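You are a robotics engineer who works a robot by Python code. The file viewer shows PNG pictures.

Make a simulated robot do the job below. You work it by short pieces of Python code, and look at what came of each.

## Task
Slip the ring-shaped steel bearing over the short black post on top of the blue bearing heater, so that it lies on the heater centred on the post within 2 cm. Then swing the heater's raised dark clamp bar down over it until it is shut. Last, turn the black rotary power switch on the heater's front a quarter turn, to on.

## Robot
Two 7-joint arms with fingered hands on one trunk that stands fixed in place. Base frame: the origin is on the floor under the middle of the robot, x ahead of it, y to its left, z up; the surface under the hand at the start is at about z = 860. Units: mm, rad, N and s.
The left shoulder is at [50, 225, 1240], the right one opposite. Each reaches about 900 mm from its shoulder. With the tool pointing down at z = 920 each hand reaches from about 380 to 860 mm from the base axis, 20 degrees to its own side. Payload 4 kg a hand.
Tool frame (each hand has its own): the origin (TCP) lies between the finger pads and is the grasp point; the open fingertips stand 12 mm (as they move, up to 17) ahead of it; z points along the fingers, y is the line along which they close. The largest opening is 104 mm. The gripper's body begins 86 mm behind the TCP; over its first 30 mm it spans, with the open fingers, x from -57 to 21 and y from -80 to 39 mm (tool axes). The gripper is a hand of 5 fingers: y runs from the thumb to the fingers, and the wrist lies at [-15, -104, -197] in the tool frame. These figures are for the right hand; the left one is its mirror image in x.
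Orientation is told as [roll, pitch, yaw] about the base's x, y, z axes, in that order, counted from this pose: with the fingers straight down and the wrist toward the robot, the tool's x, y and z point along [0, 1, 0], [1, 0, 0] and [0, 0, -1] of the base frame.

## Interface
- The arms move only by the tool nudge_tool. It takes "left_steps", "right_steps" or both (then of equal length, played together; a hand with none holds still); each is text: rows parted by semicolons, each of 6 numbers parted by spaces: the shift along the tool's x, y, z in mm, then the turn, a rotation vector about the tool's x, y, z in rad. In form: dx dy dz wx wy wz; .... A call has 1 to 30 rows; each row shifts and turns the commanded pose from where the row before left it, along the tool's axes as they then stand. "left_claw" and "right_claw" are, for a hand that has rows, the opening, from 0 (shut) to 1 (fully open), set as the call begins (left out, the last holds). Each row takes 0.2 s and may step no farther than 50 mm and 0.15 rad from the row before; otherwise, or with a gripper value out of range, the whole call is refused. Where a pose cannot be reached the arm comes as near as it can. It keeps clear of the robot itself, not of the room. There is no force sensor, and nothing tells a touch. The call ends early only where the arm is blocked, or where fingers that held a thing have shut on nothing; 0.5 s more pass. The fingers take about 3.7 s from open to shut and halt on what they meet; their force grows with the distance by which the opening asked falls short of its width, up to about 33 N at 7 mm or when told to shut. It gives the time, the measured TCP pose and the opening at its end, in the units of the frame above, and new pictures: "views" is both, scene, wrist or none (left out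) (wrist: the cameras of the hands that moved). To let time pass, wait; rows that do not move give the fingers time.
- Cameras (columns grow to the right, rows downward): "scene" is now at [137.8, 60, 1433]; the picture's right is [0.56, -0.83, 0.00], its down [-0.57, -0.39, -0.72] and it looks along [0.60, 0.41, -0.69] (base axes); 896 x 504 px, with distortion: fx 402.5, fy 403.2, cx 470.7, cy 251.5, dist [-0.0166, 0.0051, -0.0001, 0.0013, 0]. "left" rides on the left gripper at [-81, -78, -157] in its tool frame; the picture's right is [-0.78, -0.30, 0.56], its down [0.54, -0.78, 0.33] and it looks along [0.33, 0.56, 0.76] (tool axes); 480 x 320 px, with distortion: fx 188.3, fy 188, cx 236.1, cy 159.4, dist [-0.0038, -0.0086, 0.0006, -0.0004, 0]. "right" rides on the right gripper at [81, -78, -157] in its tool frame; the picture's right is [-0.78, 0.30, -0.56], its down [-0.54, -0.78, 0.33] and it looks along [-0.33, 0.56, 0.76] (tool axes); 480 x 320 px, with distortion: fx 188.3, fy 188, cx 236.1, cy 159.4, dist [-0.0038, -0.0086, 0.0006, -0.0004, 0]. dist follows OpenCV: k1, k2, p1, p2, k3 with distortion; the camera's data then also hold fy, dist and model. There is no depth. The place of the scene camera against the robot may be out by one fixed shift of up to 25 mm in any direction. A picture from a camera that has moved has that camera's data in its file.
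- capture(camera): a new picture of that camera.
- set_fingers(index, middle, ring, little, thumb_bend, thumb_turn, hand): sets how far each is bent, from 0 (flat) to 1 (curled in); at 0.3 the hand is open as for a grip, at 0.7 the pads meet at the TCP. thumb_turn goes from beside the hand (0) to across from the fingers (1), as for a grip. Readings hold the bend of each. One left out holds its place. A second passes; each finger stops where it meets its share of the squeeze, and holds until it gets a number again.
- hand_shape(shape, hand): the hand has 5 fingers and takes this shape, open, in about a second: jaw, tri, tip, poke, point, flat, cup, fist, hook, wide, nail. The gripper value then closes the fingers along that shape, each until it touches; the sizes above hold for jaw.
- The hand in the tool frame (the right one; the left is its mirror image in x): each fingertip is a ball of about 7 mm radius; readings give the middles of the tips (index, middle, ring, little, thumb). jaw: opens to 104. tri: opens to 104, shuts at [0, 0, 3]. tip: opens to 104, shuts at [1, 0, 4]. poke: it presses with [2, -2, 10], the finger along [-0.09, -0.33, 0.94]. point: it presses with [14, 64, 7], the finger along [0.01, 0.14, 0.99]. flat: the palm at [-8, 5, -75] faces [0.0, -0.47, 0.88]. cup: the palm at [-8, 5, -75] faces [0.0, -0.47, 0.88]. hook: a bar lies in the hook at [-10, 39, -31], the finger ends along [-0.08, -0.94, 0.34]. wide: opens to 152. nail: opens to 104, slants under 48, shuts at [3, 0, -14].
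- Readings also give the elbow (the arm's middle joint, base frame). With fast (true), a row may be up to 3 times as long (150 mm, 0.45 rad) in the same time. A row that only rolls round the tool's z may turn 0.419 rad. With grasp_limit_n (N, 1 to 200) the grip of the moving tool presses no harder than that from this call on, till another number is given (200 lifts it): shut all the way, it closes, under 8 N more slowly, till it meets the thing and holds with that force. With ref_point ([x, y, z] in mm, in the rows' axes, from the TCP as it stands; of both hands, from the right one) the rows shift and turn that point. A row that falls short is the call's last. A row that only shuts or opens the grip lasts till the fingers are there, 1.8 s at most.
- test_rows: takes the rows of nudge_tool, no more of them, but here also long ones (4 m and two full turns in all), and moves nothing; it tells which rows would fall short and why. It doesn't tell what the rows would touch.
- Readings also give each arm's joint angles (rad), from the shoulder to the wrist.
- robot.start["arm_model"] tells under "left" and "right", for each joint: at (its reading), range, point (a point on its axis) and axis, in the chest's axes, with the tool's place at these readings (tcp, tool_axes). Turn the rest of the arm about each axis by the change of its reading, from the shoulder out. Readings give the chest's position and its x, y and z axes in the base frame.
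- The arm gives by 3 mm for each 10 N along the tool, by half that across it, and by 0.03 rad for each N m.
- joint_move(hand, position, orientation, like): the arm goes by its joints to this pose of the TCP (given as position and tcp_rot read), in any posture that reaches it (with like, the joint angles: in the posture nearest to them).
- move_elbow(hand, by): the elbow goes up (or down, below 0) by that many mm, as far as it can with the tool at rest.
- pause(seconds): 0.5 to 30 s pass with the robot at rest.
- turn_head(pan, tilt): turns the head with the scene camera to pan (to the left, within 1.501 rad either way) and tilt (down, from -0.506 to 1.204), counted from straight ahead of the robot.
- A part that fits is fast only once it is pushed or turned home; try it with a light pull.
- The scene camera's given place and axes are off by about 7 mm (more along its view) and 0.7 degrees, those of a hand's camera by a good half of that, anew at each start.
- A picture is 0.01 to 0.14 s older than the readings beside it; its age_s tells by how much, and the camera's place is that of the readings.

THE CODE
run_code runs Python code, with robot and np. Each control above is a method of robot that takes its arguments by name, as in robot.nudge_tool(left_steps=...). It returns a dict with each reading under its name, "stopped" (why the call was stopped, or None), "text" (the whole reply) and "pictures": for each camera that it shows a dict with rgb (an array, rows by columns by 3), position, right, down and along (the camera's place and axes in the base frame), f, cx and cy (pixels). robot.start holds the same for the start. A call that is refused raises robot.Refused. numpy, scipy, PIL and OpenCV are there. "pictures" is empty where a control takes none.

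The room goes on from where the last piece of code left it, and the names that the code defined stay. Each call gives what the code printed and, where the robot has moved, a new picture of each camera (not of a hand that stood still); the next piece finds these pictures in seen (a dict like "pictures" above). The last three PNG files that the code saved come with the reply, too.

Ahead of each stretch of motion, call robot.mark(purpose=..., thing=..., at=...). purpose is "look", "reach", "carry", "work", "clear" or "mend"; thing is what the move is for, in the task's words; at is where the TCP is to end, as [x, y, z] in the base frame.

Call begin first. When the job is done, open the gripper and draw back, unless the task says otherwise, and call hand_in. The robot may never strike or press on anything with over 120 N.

Request:
begin()

```text
The code runs in /workdir/runs/start0.
t: 0.0
left_position: [430.4, 405.4, 1191.1]
left_tcp_rot: [0.0, 0.001, 0.445]
left_gripper_width: 103.6
left_shape: jaw
left_bend: [0.3, 0.3, 0.3, 0.3, 0.3, 0.97]
left_fingertips: [[-5.3, 57.9, 2.7], [10.9, 59.5, 4.4], [28.2, 59.6, 0.1], [42.6, 57.8, -19.6], [0.8, -58.8, 1.9]]
left_joint angles: [-0.028, 1.772, 0.424, 2.183, 1.388, -1.482, 1.11]
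left_elbow: [69.0, 565.8, 1317.6]
right_position: [564.9, -0.8, 1321.3]
right_tcp_rot: [0.002, 0.0, 0.443]
right_gripper_width: 103.6
right_shape: jaw
right_bend: [0.3, 0.3, 0.3, 0.3, 0.3, 0.97]
right_fingertips: [[6.0, 58.2, 2.9], [-10.6, 58.8, 4.4], [-28.1, 58.7, 0.1], [-42.8, 56.4, -19.2], [0.4, -59.0, 2.3]]
right_joint angles: [1.752, 0.264, -0.963, 1.445, 1.223, -1.747, 0.635]
right_elbow: [384.6, -300.5, 1316.1]
chest position: [-0.8, -0.6, 1241.0]
chest axes: [[1.0, 0.0, 0.0], [0.0, 1.0, 0.0], [0.0, 0.0, 1.0]]
head pan, tilt: [0.599, 0.763]
at 0 s; pictures: scene, right, left
```

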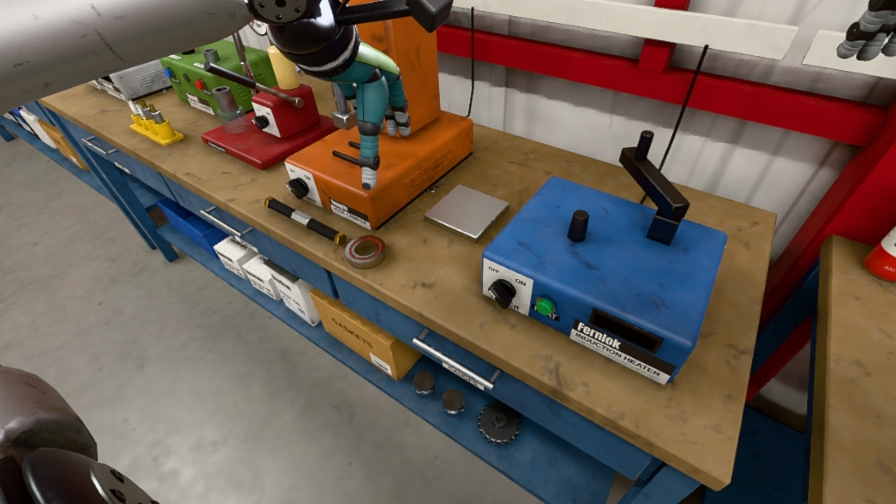

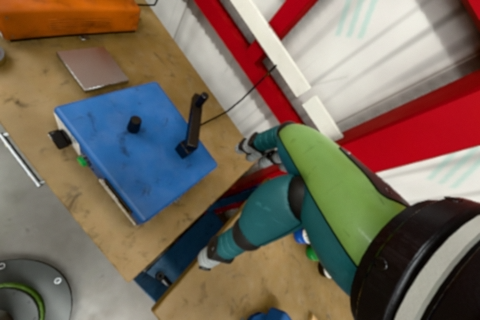

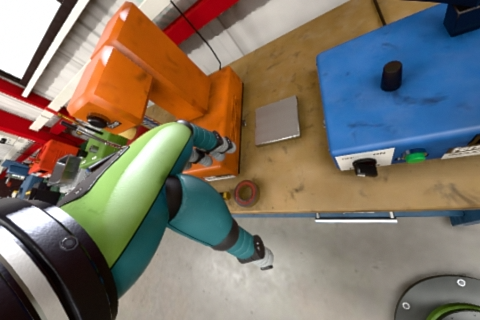

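```python
import cv2, json
from PIL import Image
print(robot.start.keys())
for k,v in robot.start['pictures'].items():
    print(k,{a:(b if a!='rgb' else b.shape) for a,b in v.items()})
print(robot.start['arm_model'])
P0=robot.start['pictures']
def crop(p,box,s,name):
    im=Image.fromarray(p['rgb']).crop(box); im=im.resize((im.width*s,im.height*s),Image.BICUBIC); im.save(name)
crop(P0['scene'],(460,110,760,400),4,'a.png')
crop(P0['scene'],(250,160,450,300),6,'b.png')
crop(P0['left'],(200,0,480,240),4,'c.png')
```

```text
dict_keys(['stopped', 'text', 't', 'left_position', 'left_tcp_rot', 'left_gripper_width', 'left_shape', 'left_bend', 'left_fingertips', 'left_joint angles', 'left_elbow', 'right_position', 'right_tcp_rot', 'right_gripper_width', 'right_shape', 'right_bend', 'right_fingertips', 'right_joint angles', 'right_elbow', 'chest position', 'chest axes', 'head pan, tilt', 'pictures', 'arm_model'])
scene {'position': array([ 137.8,   60. , 1433. ]), 'right': array([ 0.5638, -0.8259,  0.    ]), 'down': array([-0.5701, -0.3892, -0.7236]), 'along': array([ 0.5976,  0.408 , -0.6903]), 'f': 402.5, 'cx': 470.7, 'cy': 251.5, 'fy': 403.2, 'dist': array([-0.0166,  0.0051, -0.0001,  0.0013,  0.    ]), 'model': 'radial', 'age_s': 0.116, 'rgb': (504, 896, 3)}
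right {'position': array([ 459.8,   41. , 1477.7]), 'right': array([ 0.6007, -0.5737,  0.5569]), 'down': array([-0.4724, -0.8166, -0.3316]), 'along': array([ 0.6449, -0.064 , -0.7615]), 'f': 188.3, 'cx': 236.1, 'cy': 159.4, 'fy': 188.0, 'dist': array([-0.0038, -0.0086,  0.0006, -0.0004,  0.    ]), 'model': 'radial', 'age_s': 0.12, 'rgb': (320, 480, 3)}
left {'position': array([ 395.8,  297.8, 1348.2]), 'right': array([ 0.0679, -0.8273, -0.5576]), 'down': array([-0.931 ,  0.1483, -0.3334]), 'along': array([ 0.3586,  0.5418, -0.7602]), 'f': 188.3, 'cx': 236.1, 'cy': 159.4, 'fy': 188.0, 'dist': array([-0.0038, -0.0086,  0.0006, -0.0004,  0.    ]), 'model': 'radial', 'age_s': 0.141, 'rgb': (320, 480, 3)}
{'left': {'at': [-0.02758, 1.77151, 0.42412, 2.18288, 1.38719, -1.48091, 1.1102], 'range': [[-1.15192, 2.96706], [-0.40143, 2.56563], [-2.56563, 2.56563], [0.03491, 2.51327], [-2.86234, 2.86234], [-2.00713, 2.00713], [-3.00197, 3.00197]], 'point': [[50.0, 155.0, 0.0], [50.0, 225.0, 0.0], [50.6, 327.9, 20.9], [70.4, 566.3, 77.3], [160.4, 514.9, 105.5], [329.1, 373.5, 149.2], [359.0, 387.7, 105.3]], 'axis': [[0.0, -1.0, 0.0], [0.9996, 0.0, -0.0275], [-0.0055, -0.9799, -0.1993], [0.3868, 0.1817, -0.9041], [-0.7516, 0.6302, -0.1948], [-0.4548, -0.709, -0.539], [-0.5434, -0.2587, 0.7987]], 'slides': [False, False, False, False, False, False, False], 'tcp': [429.8, 404.8, -48.0], 'tool_axes': [[-0.43, 0.9028, -0.0002], [0.9028, 0.43, 0.0], [0.0001, -0.0002, -1.0]]}, 'right': {'at': [1.75249, 0.26302, -0.96377, 1.44426, 1.22417, -1.74655, 0.63478], 'range': [[-1.15192, 2.96706], [-0.40143, 2.56563], [-2.56563, 2.56563], [0.03491, 2.51327], [-2.86234, 2.86234], [-2.00713, 2.00713], [-3.00197, 3.00197]], 'point': [[50.0, -155.0, 0.0], [50.0, -225.0, 0.0], [149.7, -252.3, 18.3], [384.5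, -300.2, 73.1], [427.0, -227.7, 140.1], [477.7, -58.5, 278.5], [507.6, -44.3, 234.6]], 'axis': [[0.0, -1.0, 0.0], [0.1807, 0.0, -0.9835], [0.9497, -0.2601, 0.1745], [-0.2943, -0.5507, 0.7811], [0.226, 0.754, 0.6168], [0.7734, -0.5238, 0.3569], [0.5436, 0.2585, -0.7986]], 'slides': [False, False, False, False, False, False, False], 'tcp': [565.6, -0.1, 81.3], 'tool_axes': [[-0.4293, 0.9031, 0.0001], [0.9031, 0.4293, 0.0001], [0.0, 0.0001, -1.0]]}}
at 0 s; pictures: a.png, b.png, c.png
```

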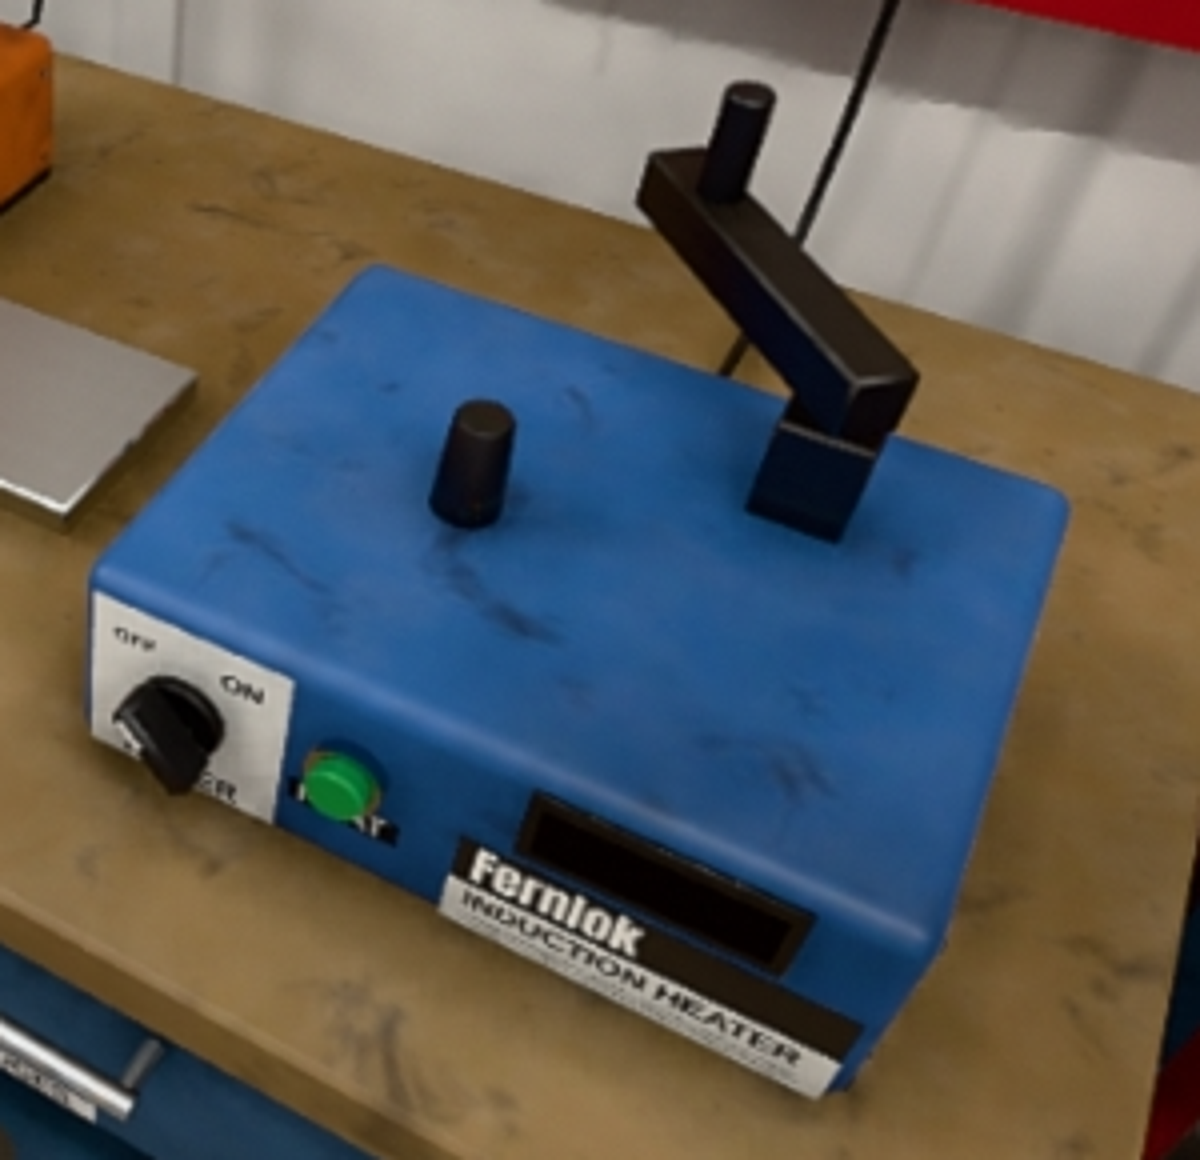

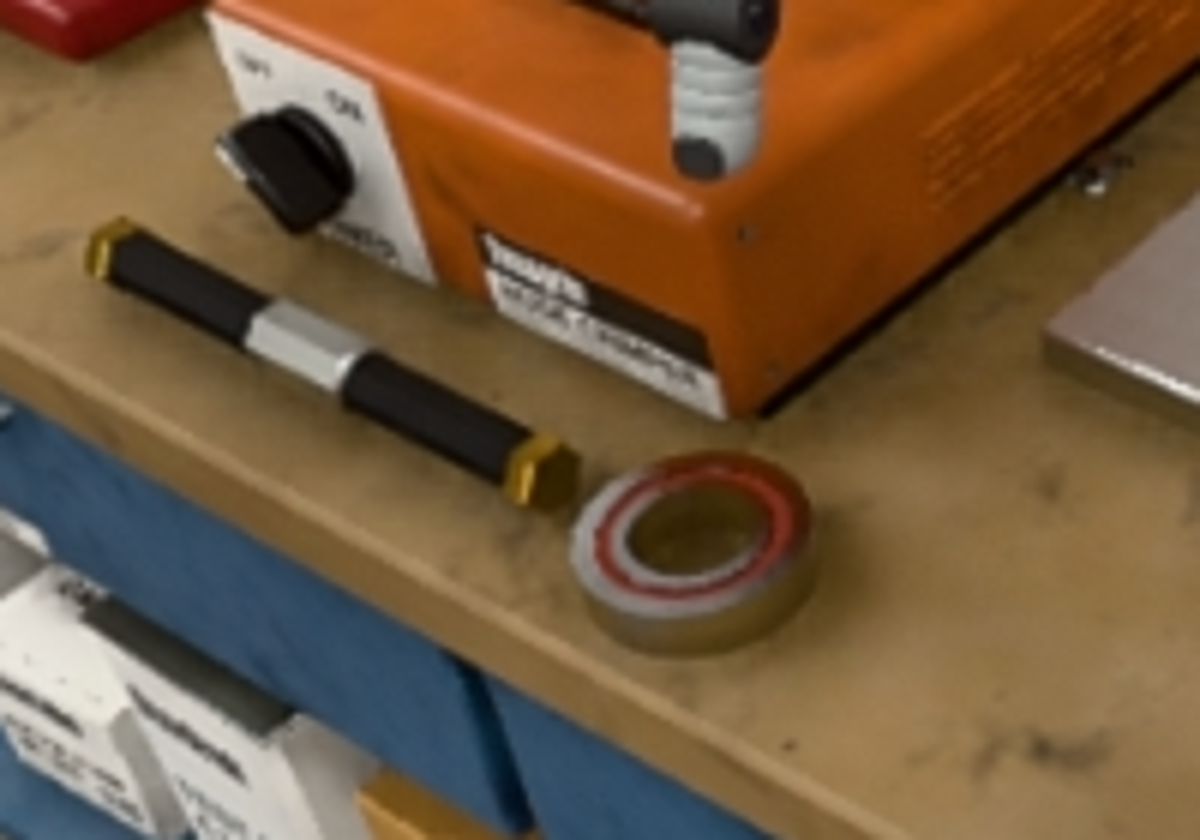

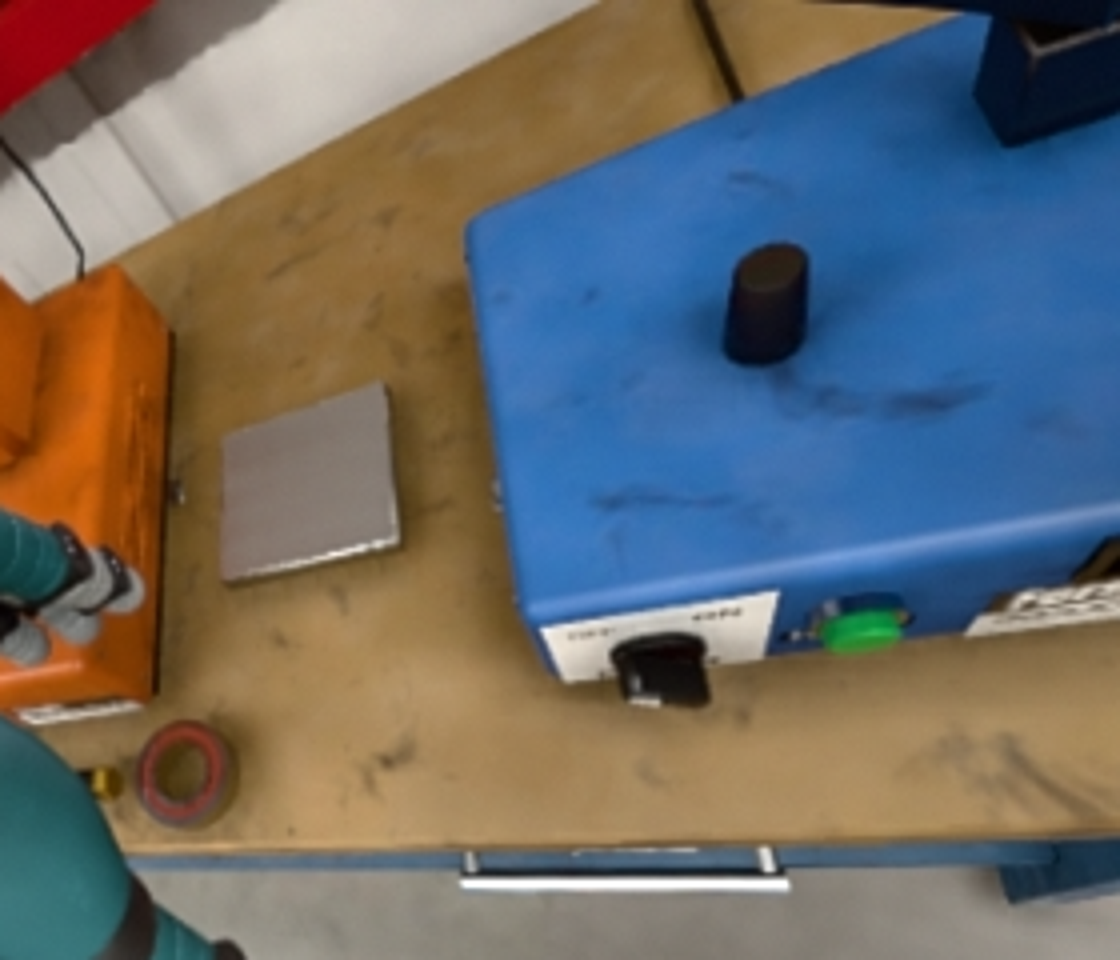

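```python
from scipy.spatial.transform import Rotation as Rot
from scipy.optimize import least_squares
def K(p): return np.array([[p['f'],0,p['cx']],[0,p['fy'],p['cy']],[0,0,1.]])
def Rc(p):
    M=np.array([p['right'],p['down'],p['along']]).T
    u,s,vt=np.linalg.svd(M); return u@vt
def ray(p,uv):
    n=cv2.undistortPoints(np.array([[uv]],float),K(p),np.array(p['dist'],float))[0,0]
    d=Rc(p)@np.array([n[0],n[1],1]); return np.array(p['position'],float),d/np.linalg.norm(d)
def proj(p,X):
    X=np.atleast_2d(np.array(X,float)); Y=(X-p['position'])@Rc(p)
    uv,_=cv2.projectPoints(Y,np.zeros(3),np.zeros(3),K(p),np.array(p['dist'],float)); return uv[:,0,:]
def onz(p,uv,z):
    o,d=ray(p,uv); return o+d*(z-o[2])/d[2]
def tri(obs):
    A=np.zeros((3,3));b=np.zeros(3)
    rs=[ray(p,uv) for p,uv in obs]
    for o,d in rs:
        M=np.eye(3)-np.outer(d,d);A+=M;b+=M@o
    X=np.linalg.solve(A,b)
    return X,[round(float(np.linalg.norm(np.cross(X-o,d))),1) for o,d in rs]
def avg(cam,n=6):
    ps=[robot.capture(camera=cam)['pictures'][cam] for i in range(n)]
    p=dict(ps[0]); p['rgb']=np.mean([q['rgb'].astype(float) for q in ps],0).round().astype(np.uint8); return p
def crop(p,box,s,name,gamma=1.0,pts=None,grid=10):
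    a=p['rgb'].astype(float)/255; a=(a**gamma*255).astype(np.uint8)
    im=Image.fromarray(a).crop(box); im=im.resize((im.width*s,im.height*s),Image.BICUBIC)
    a=np.array(im).copy()
    if grid:
        for x in range((box[0]//grid+1)*grid,box[2],grid):
            X=int((x-box[0]+.5)*s); cv2.line(a,(X,0),(X,8),(255,255,0),1); cv2.putText(a,str(x),(X-12,20),0,0.4,(255,255,0),1)
        for y in range((box[1]//grid+1)*grid,box[3],grid):
            Y=int((y-box[1]+.5)*s); cv2.line(a,(0,Y),(8,Y),(255,255,0),1); cv2.putText(a,str(y),(10,Y+4),0,0.4,(255,255,0),1)
    if pts is not None:
        for u,v in pts:
            cv2.circle(a,(int((u-box[0]+.5)*s),int((v-box[1]+.5)*s)),2,(0,255,255),-1)
    Image.fromarray(a).save(name)
S0=avg('scene');L0=avg('left');R0=avg('right')
crop(R0,(40,70,230,235),6,'a.png',0.7)
crop(S0,(555,120,705,255),8,'b.png',0.6)
crop(S0,(470,245,570,330),10,'c.png',0.6)
```

```text
at 0 s; pictures: a.png, b.png, c.png
```

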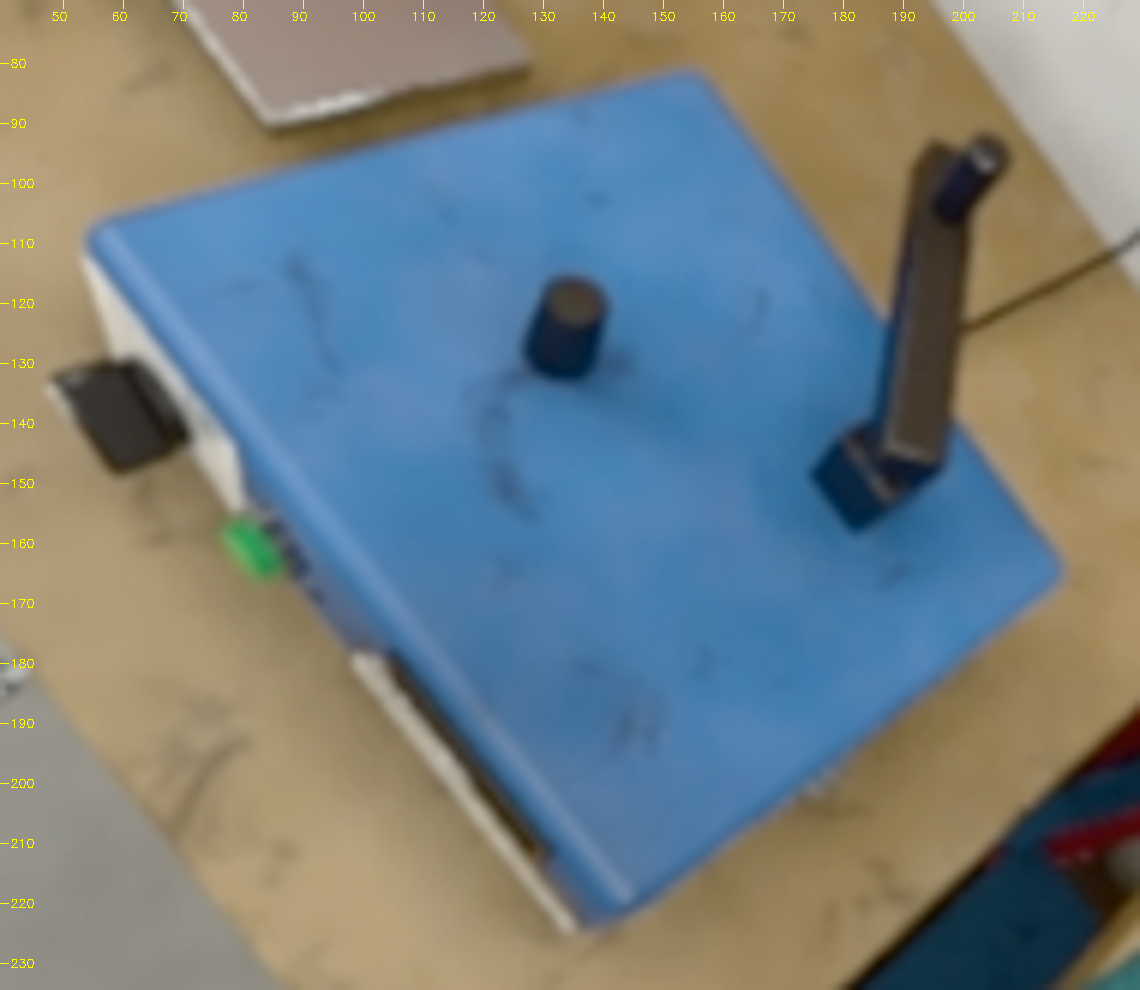

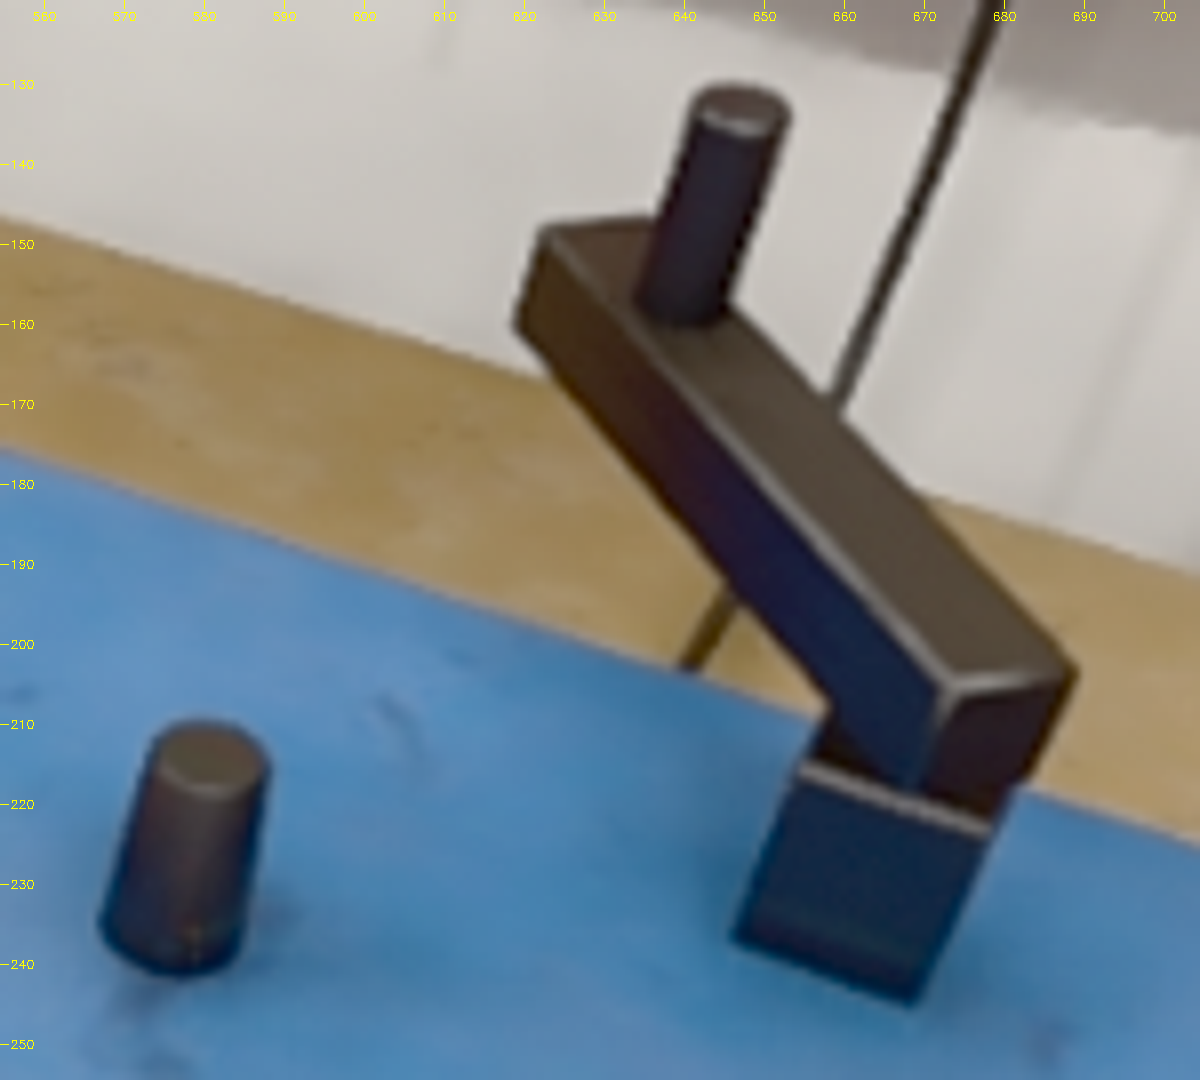

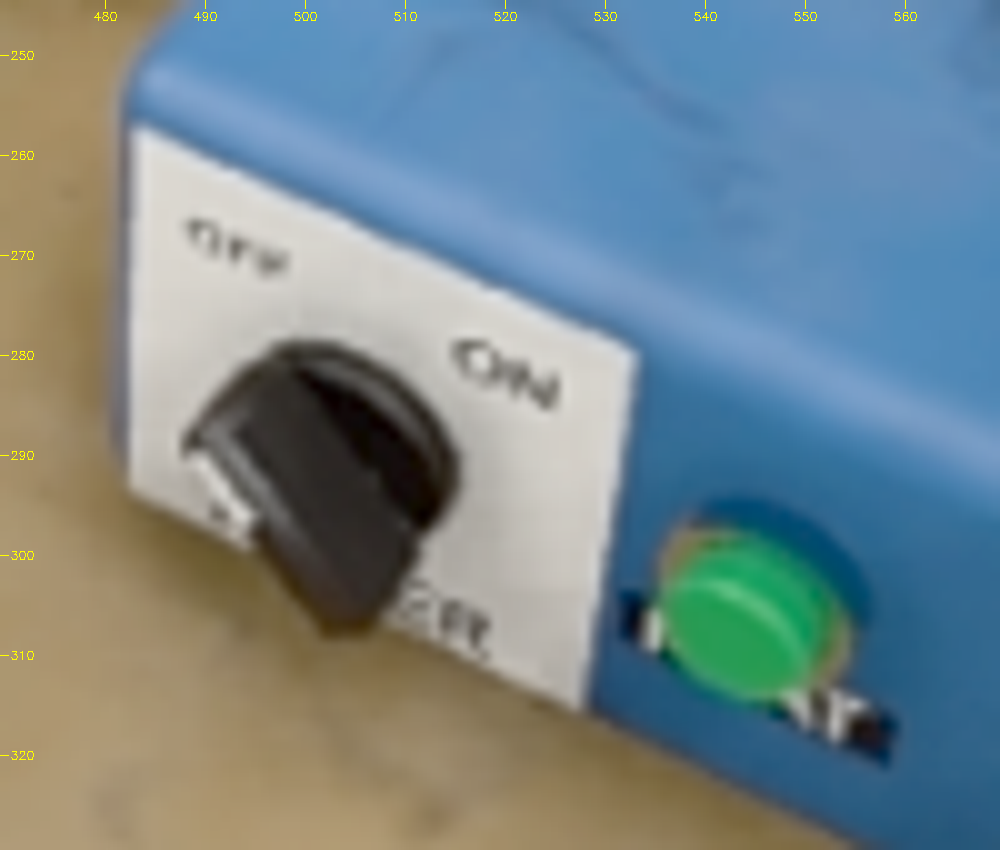

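```python
crop(L0,(305,0,480,190),6,'a.png',0.6)
crop(L0,(210,90,320,225),8,'b.png',0.7)
crop(S0,(325,175,520,285),6,'c.png',0.7)
```

```text
at 0 s; pictures: a.png, b.png, c.png
```

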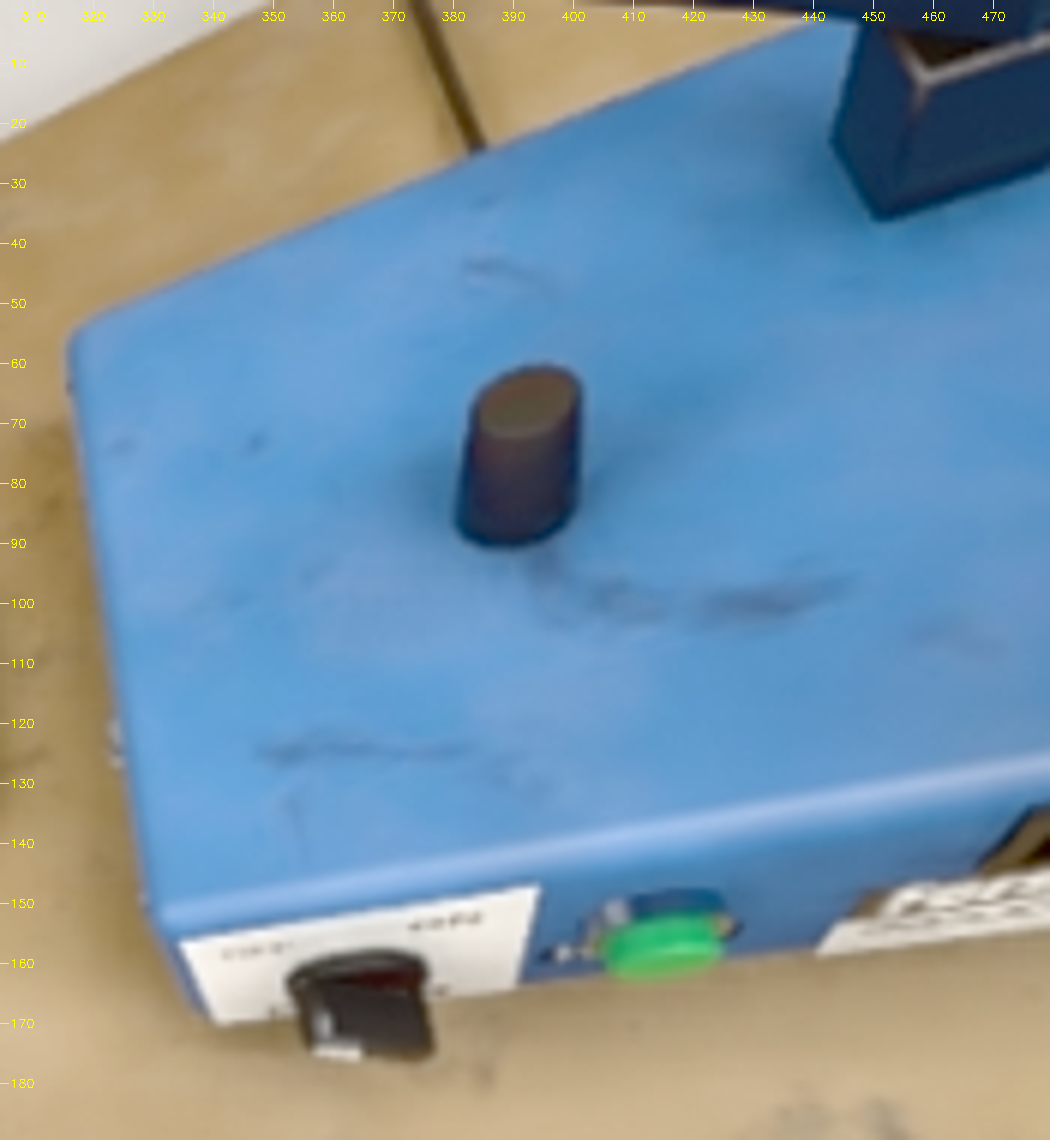

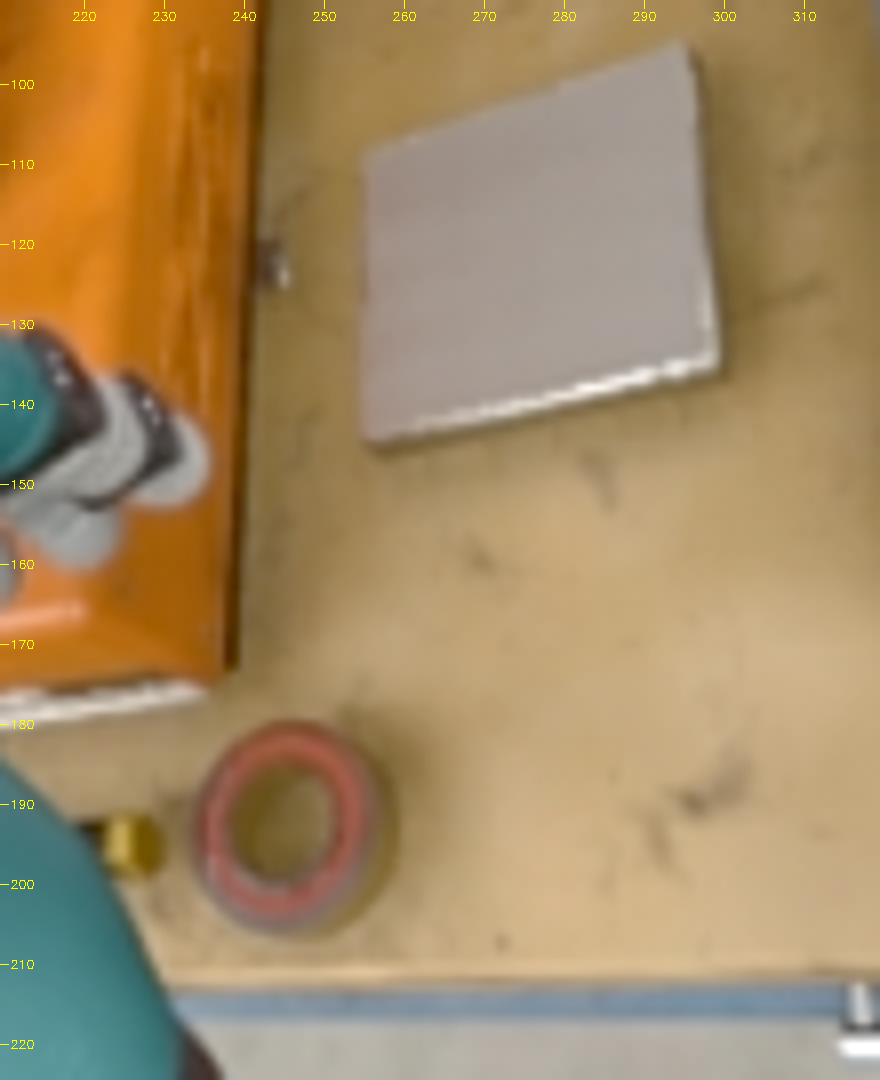

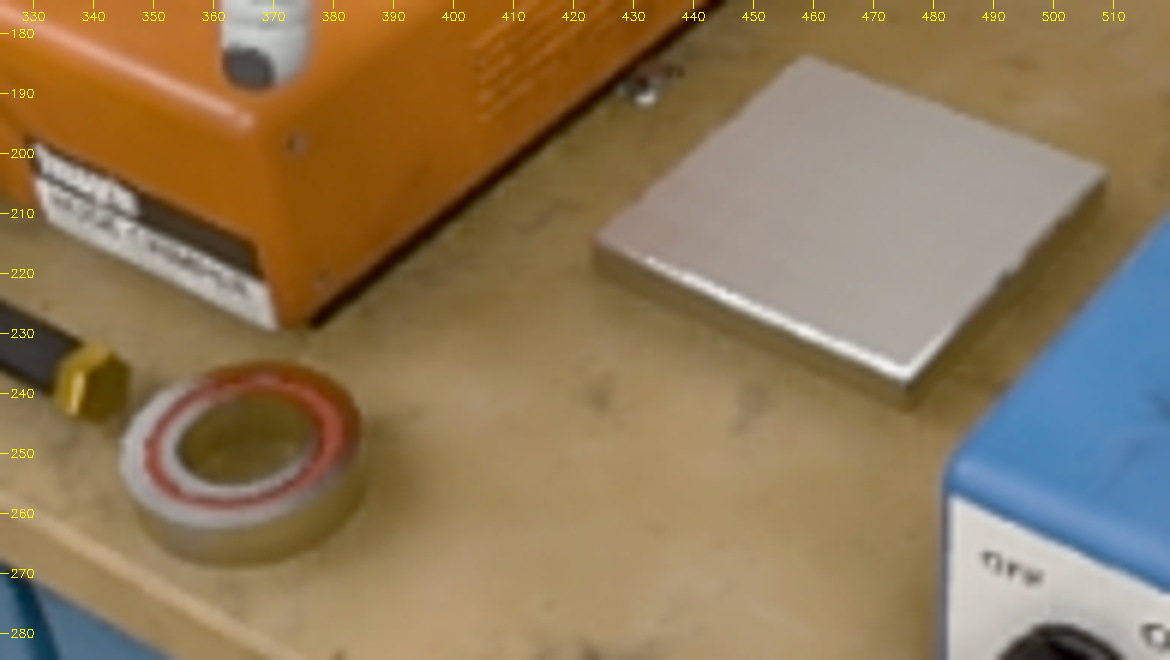

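```python
pics={'S0':(S0,'scene'),'L0':(L0,'left'),'R0':(R0,'right')}
obs={
'post':{'S0':(580.5,214.4),'L0':(392.3,66.3),'R0':(135.2,119.7)},
'pl_nr':{'S0':(475.8,237.5),'L0':(299.4,135.4),'R0':(84.8,90.5)},
'pl_fr':{'S0':(509.2,203.2),'L0':(295.8,94.6),'R0':(128.3,80.5)},
'pl_nl':{'S0':(423.3,214.5),'L0':(254.9,144.9)},
'pl_fl':{'S0':(458.3,183.3),'L0':(255,108.9)},
'lab_tl':{'S0':(482.9,256.8),'L0':(334.7,156.3),'R0':(53.5,112)},
'lab_tr':{'S0':(533.3,279.7),'L0':(394.5,147.2),'R0':(78.8,143.3)},
'lab_br':{'S0':(527.9,315.7),'L0':(391,163.7)},
'lab_bl':{'S0':(482.5,293.4),'L0':(340.2,170.3)},
'blk_bl':{'S0':(645.9,236.8),'L0':(451.2,36.3),'R0':(174.7,148.3)},
'blk_br':{'S0':(669,245.4),'R0':(182.5,158.3)},
'blk_tl':{'S0':(654.5,215.5),'L0':(458.2,12.8),'R0':(180.8,143.7)},
'blk_tr':{'S0':(678.3,223.3),'R0':(188.3,152.3)},
'bear':{'S0':(364.7,248.7),'L0':(244.8,192.8)},
'dot':{'S0':(556.8,206.1),'L0':(346.8,73),'R0':(139,102.8)},
'handle':{'S0':(647.1,133.1),'R0':(203.8,95.7)},
'bar_nl':{'S0':(673.3,205.8),'R0':(187.2,144.3)},
'bar_nr':{'S0':(689.3,203),'R0':(197,146.2)},
'bar_fl':{'S0':(622.4,148.3),'R0':(194.5,92.8)},
'green':{'S0':(543.2,308.6),'L0':(414.5,159.8),'R0':(80.7,161.5)},
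'tdot':{'S0':(381.2,283.6),'L0':(272.3,207.4)},
}
cams=['scene','left','right']
def corr(p,c):
    q=dict(p);R=Rc(p)
    q['position']=np.array(p['position'])+R@c[:3]
    R2=R@Rot.from_rotvec(c[3:]).as_matrix()
    q['right'],q['down'],q['along']=R2.T
    return q
def BA(obs,known={},verbose=True):
    names=list(obs)
    X0=np.array([known[n][0] if n in known else tri([(pics[k][0],uv) for k,uv in obs[n].items()])[0] for n in names])
    sig={'scene':[12,12,13,.008,.008,.008],'left':[2.5,2.5,3,.005,.005,.005],'right':[2.5,2.5,3,.005,.005,.005]}
    def res(x):
        C={c:x[6*i:6*i+6] for i,c in enumerate(cams)};X=x[18:].reshape(-1,3)
        r=[C[c]/np.array(sig[c]) for c in cams]
        for k,(p,c) in pics.items():
            idx=[i for i,n in enumerate(names) if k in obs[n]]
            if not idx: continue
            uv=np.array([obs[names[i]][k] for i in idx])
            r.append(((proj(corr(p,C[c]),X[idx])-uv)/0.5).ravel())
        for n,(v,s) in known.items(): r.append((X[names.index(n)]-v)/s)
        return np.concatenate(r)
    s=least_squares(res,np.r_[np.zeros(18),X0.ravel()],x_scale='jac',loss='soft_l1',f_scale=2)
    C={c:s.x[6*i:6*i+6] for i,c in enumerate(cams)};X=dict(zip(names,s.x[18:].reshape(-1,3)))
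    if verbose:
        for c in cams: print(c,C[c].round(4))
        for n in names: print(n,X[n].round(1),[np.linalg.norm(proj(corr(pics[k][0],C[pics[k][1]]),X[n])[0]-uv).round(1) for k,uv in obs[n].items()])
    return C,X
np.set_printoptions(suppress=True,linewidth=150)
C,X=BA(obs)
R_ref=np.array([[0,1,0],[1,0,0],[0,0,-1.]]).T
def Rtool(rpy): return Rot.from_euler('xyz',rpy).as_matrix()@R_ref
def rpy(R): return Rot.from_matrix(R@R_ref.T).as_euler('xyz')
st=robot.start
tipsL=np.array(st['left_position'])+np.array(st['left_fingertips'])@Rtool(st['left_tcp_rot']).T
tipsR=np.array(st['right_position'])+np.array(st['right_fingertips'])@Rtool(st['right_tcp_rot']).T
crop(S0,(260,0,460,200),5,'a.png',0.7,pts=proj(corr(S0,C['scene']),tipsL))
crop(S0,(800,0,896,80),8,'b.png',0.7,pts=proj(corr(S0,C['scene']),tipsR))
crop(L0,(150,110,300,290),6,'c.png',0.7,pts=proj(corr(L0,C['left']),tipsL))
```

```text
scene [-16.9952 -15.533   25.2355  -0.0021  -0.0048   0.0037]
left [ 0.9366  1.7735 -0.285  -0.0015  0.0034 -0.0002]
right [ 1.5306 -0.5826  0.0638  0.0038  0.0022  0.0027]
post [ 653.   229.  1034.9] [np.float64(0.2), np.float64(0.2), np.float64(0.1)]
pl_nr [640.4 415.9 901.8] [np.float64(0.3), np.float64(0.4), np.float64(0.3)]
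pl_fr [771.1 417.6 903.2] [np.float64(0.1), np.float64(0.3), np.float64(0.4)]
pl_nl [639.  547.1 902.3] [np.float64(0.0), np.float64(0.0)]
pl_fl [763.7 546.8 909.4] [np.float64(0.1), np.float64(0.2)]
lab_tl [536.2 332.6 980.2] [np.float64(0.2), np.float64(0.4), np.float64(0.6)]
lab_tr [538.2 244.5 979.9] [np.float64(0.2), np.float64(0.1), np.float64(0.4)]
lab_br [538.6 243.9 891.8] [np.float64(0.3), np.float64(0.4)]
lab_bl [537.9 333.8 889. ] [np.float64(0.3), np.float64(0.3)]
blk_bl [715.8 133.1 989.2] [np.float64(0.1), np.float64(0.2), np.float64(0.3)]
blk_br [718.8  96.8 987.1] [np.float64(0.2), np.float64(0.3)]
blk_tl [ 718.   132.2 1031.5] [np.float64(0.7), np.float64(0.2), np.float64(1.6)]
blk_tr [ 719.5   97.7 1032. ] [np.float64(0.1), np.float64(0.2)]
bear [496.8 575.4 900.6] [np.float64(0.1), np.float64(0.1)]
dot [710.4 289.7 988.8] [np.float64(0.2), np.float64(0.2), np.float64(0.1)]
handle [ 809.3  195.9 1113.4] [np.float64(0.2), np.float64(0.3)]
bar_nl [ 712.9  113.4 1062.6] [np.float64(0.0), np.float64(0.1)]
bar_nr [ 732.7   95.7 1063.2] [np.float64(0.2), np.float64(0.4)]
bar_fl [ 831.4  232.2 1064.7] [np.float64(0.2), np.float64(0.2)]
green [525.1 217.3 943.7] [np.float64(0.5), np.float64(0.2), np.float64(0.4)]
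tdot [458.4 499.6 884.2] [np.float64(0.0), np.float64(0.0)]
at 0 s; pictures: a.png, b.png, c.png
```

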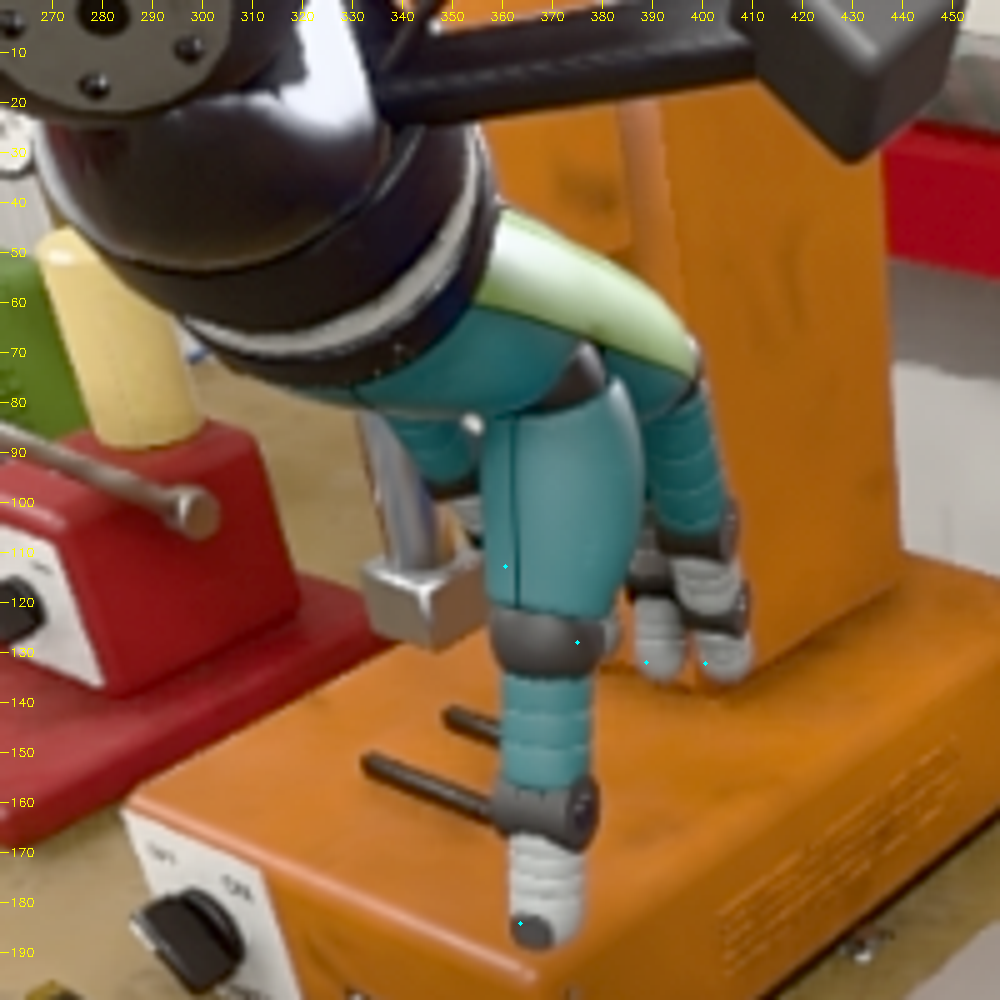

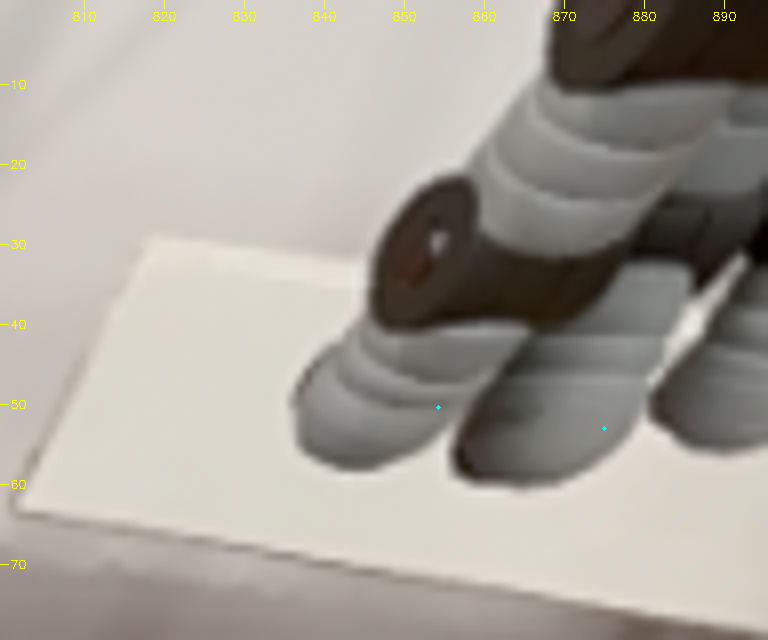

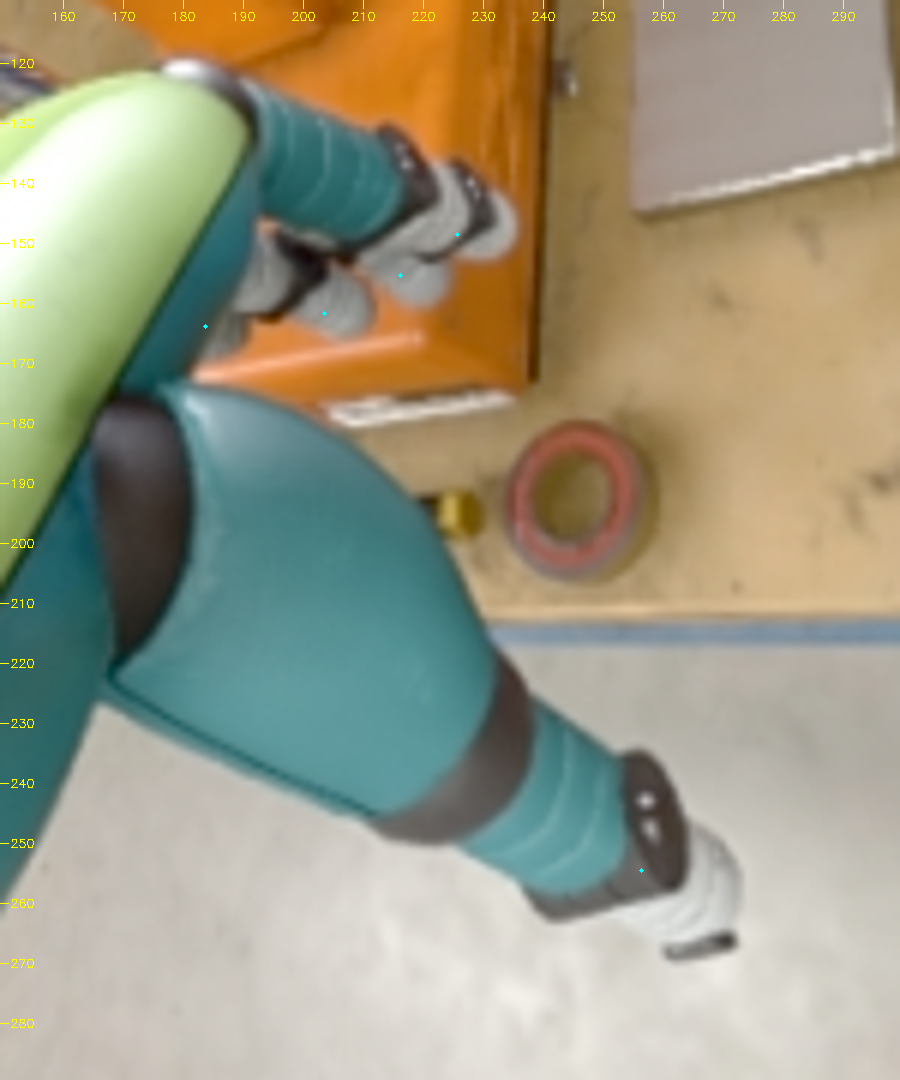

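```python
print(proj(L0,tipsL)); print(proj(R0,tipsR))
crop(R0,(170,110,320,290),6,'c.png',0.7,pts=proj(R0,tipsR))
nomR=np.array([[6,59,3],[-11,59,4],[-28,60,0],[-43,57,-19],[0,-60,2.]]);nomL=nomR*[-1,1,1]
tipsL=np.array(st['left_position'])+nomL@Rtool(st['left_tcp_rot']).T
tipsR=np.array(st['right_position'])+nomR@Rtool(st['right_tcp_rot']).T
obs.update({'Li':{'S0':(404.3,130.9)},'Lm':{'S0':(391.5,131.5)},'Lt':{'S0':(368.9,181.9)},'Ri':{'S0':(845.8,49.5)},'Rm':{'S0':(867,52)}})
known={'Li':(tipsL[0],1.5),'Lm':(tipsL[1],1.5),'Lt':(tipsL[4],2),'Ri':(tipsR[0],1.5),'Rm':(tipsR[1],1.5)}
C,X=BA(obs,known)
print(proj(corr(L0,C['left']),tipsL))
crop(S0,(0,0,896,504),2,'a.png',0.7,grid=50)
crop(L0,(0,0,480,320),3,'b.png',0.7,grid=20)
```

```text
[[227.23049034 150.33119559]
 [217.63433874 157.15140432]
 [205.01830365 163.42270848]
 [185.08396659 165.75936767]
 [258.15798564 257.21583268]]
[[245.44039828 149.97387452]
 [255.17712482 157.58747897]
 [267.9072806  164.12870665]
 [287.80751802 167.16733954]
 [213.40764121 257.49269045]]
scene [-18.5941 -11.2377  16.995   -0.0017  -0.0056   0.0045]
left [-0.5341  3.0606 -0.4388 -0.0021  0.0013  0.0012]
right [ 4.4661  1.2632 -1.7464  0.0027  0.0036  0.0033]
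post [ 657.7  229.4 1027.3] [np.float64(0.2), np.float64(0.2), np.float64(0.1)]
pl_nr [645.6 421.7 889.8] [np.float64(0.4), np.float64(0.4), np.float64(0.4)]
pl_fr [779.5 423.3 891.5] [np.float64(0.1), np.float64(0.3), np.float64(0.5)]
pl_nl [643.9 556.5 890.9] [np.float64(0.0), np.float64(0.0)]
pl_fl [771.7 555.9 898.5] [np.float64(0.1), np.float64(0.2)]
lab_tl [538.4 335.9 970.7] [np.float64(0.3), np.float64(0.4), np.float64(0.7)]
lab_tr [540.2 245.4 970.6] [np.float64(0.3), np.float64(0.1), np.float64(0.5)]
lab_br [540.5 244.9 880. ] [np.float64(0.3), np.float64(0.4)]
lab_bl [539.9 337.2 877.3] [np.float64(0.2), np.float64(0.3)]
blk_bl [722.1 131.2 980.2] [np.float64(0.1), np.float64(0.2), np.float64(0.2)]
blk_br [724.6  93.9 978.6] [np.float64(0.2), np.float64(0.4)]
blk_tl [ 724.3  130.2 1023.6] [np.float64(0.7), np.float64(0.2), np.float64(1.5)]
blk_tr [ 725.1   94.7 1024.8] [np.float64(0.2), np.float64(0.4)]
bear [497.9 585.6 889.1] [np.float64(0.1), np.float64(0.1)]
dot [716.7 291.7 979.9] [np.float64(0.1), np.float64(0.2), np.float64(0.1)]
handle [ 816.5  195.  1108.5] [np.float64(0.2), np.float64(0.3)]
bar_nl [ 718.3  110.7 1056.2] [np.float64(0.0), np.float64(0.0)]
bar_nr [ 738.4   92.6 1056.8] [np.float64(0.3), np.float64(0.5)]
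bar_fl [ 839.5  232.3 1058.4] [np.float64(0.1), np.float64(0.2)]
green [526.8 217.5 933.4] [np.float64(0.5), np.float64(0.1), np.float64(0.5)]
tdot [458.3 507.7 872.4] [np.float64(0.0), np.float64(0.0)]
Li [ 486.3  425.2 1188. ] [np.float64(0.0)]
Lm [ 478.7  440.4 1186.3] [np.float64(0.1)]
Lt [ 377.3  379.  1189.5] [np.float64(0.1)]
Ri [ 615.7   30.5 1318.4] [np.float64(0.0)]
Rm [ 623.    15.2 1317.1] [np.float64(0.1)]
[[227.78187127 146.46861263]
 [217.67990183 154.52965618]
 [205.25097397 160.22866201]
 [185.63241142 163.69841435]
 [259.91246936 253.95878257]]
at 0 s; pictures: c.png, a.png, b.png
```

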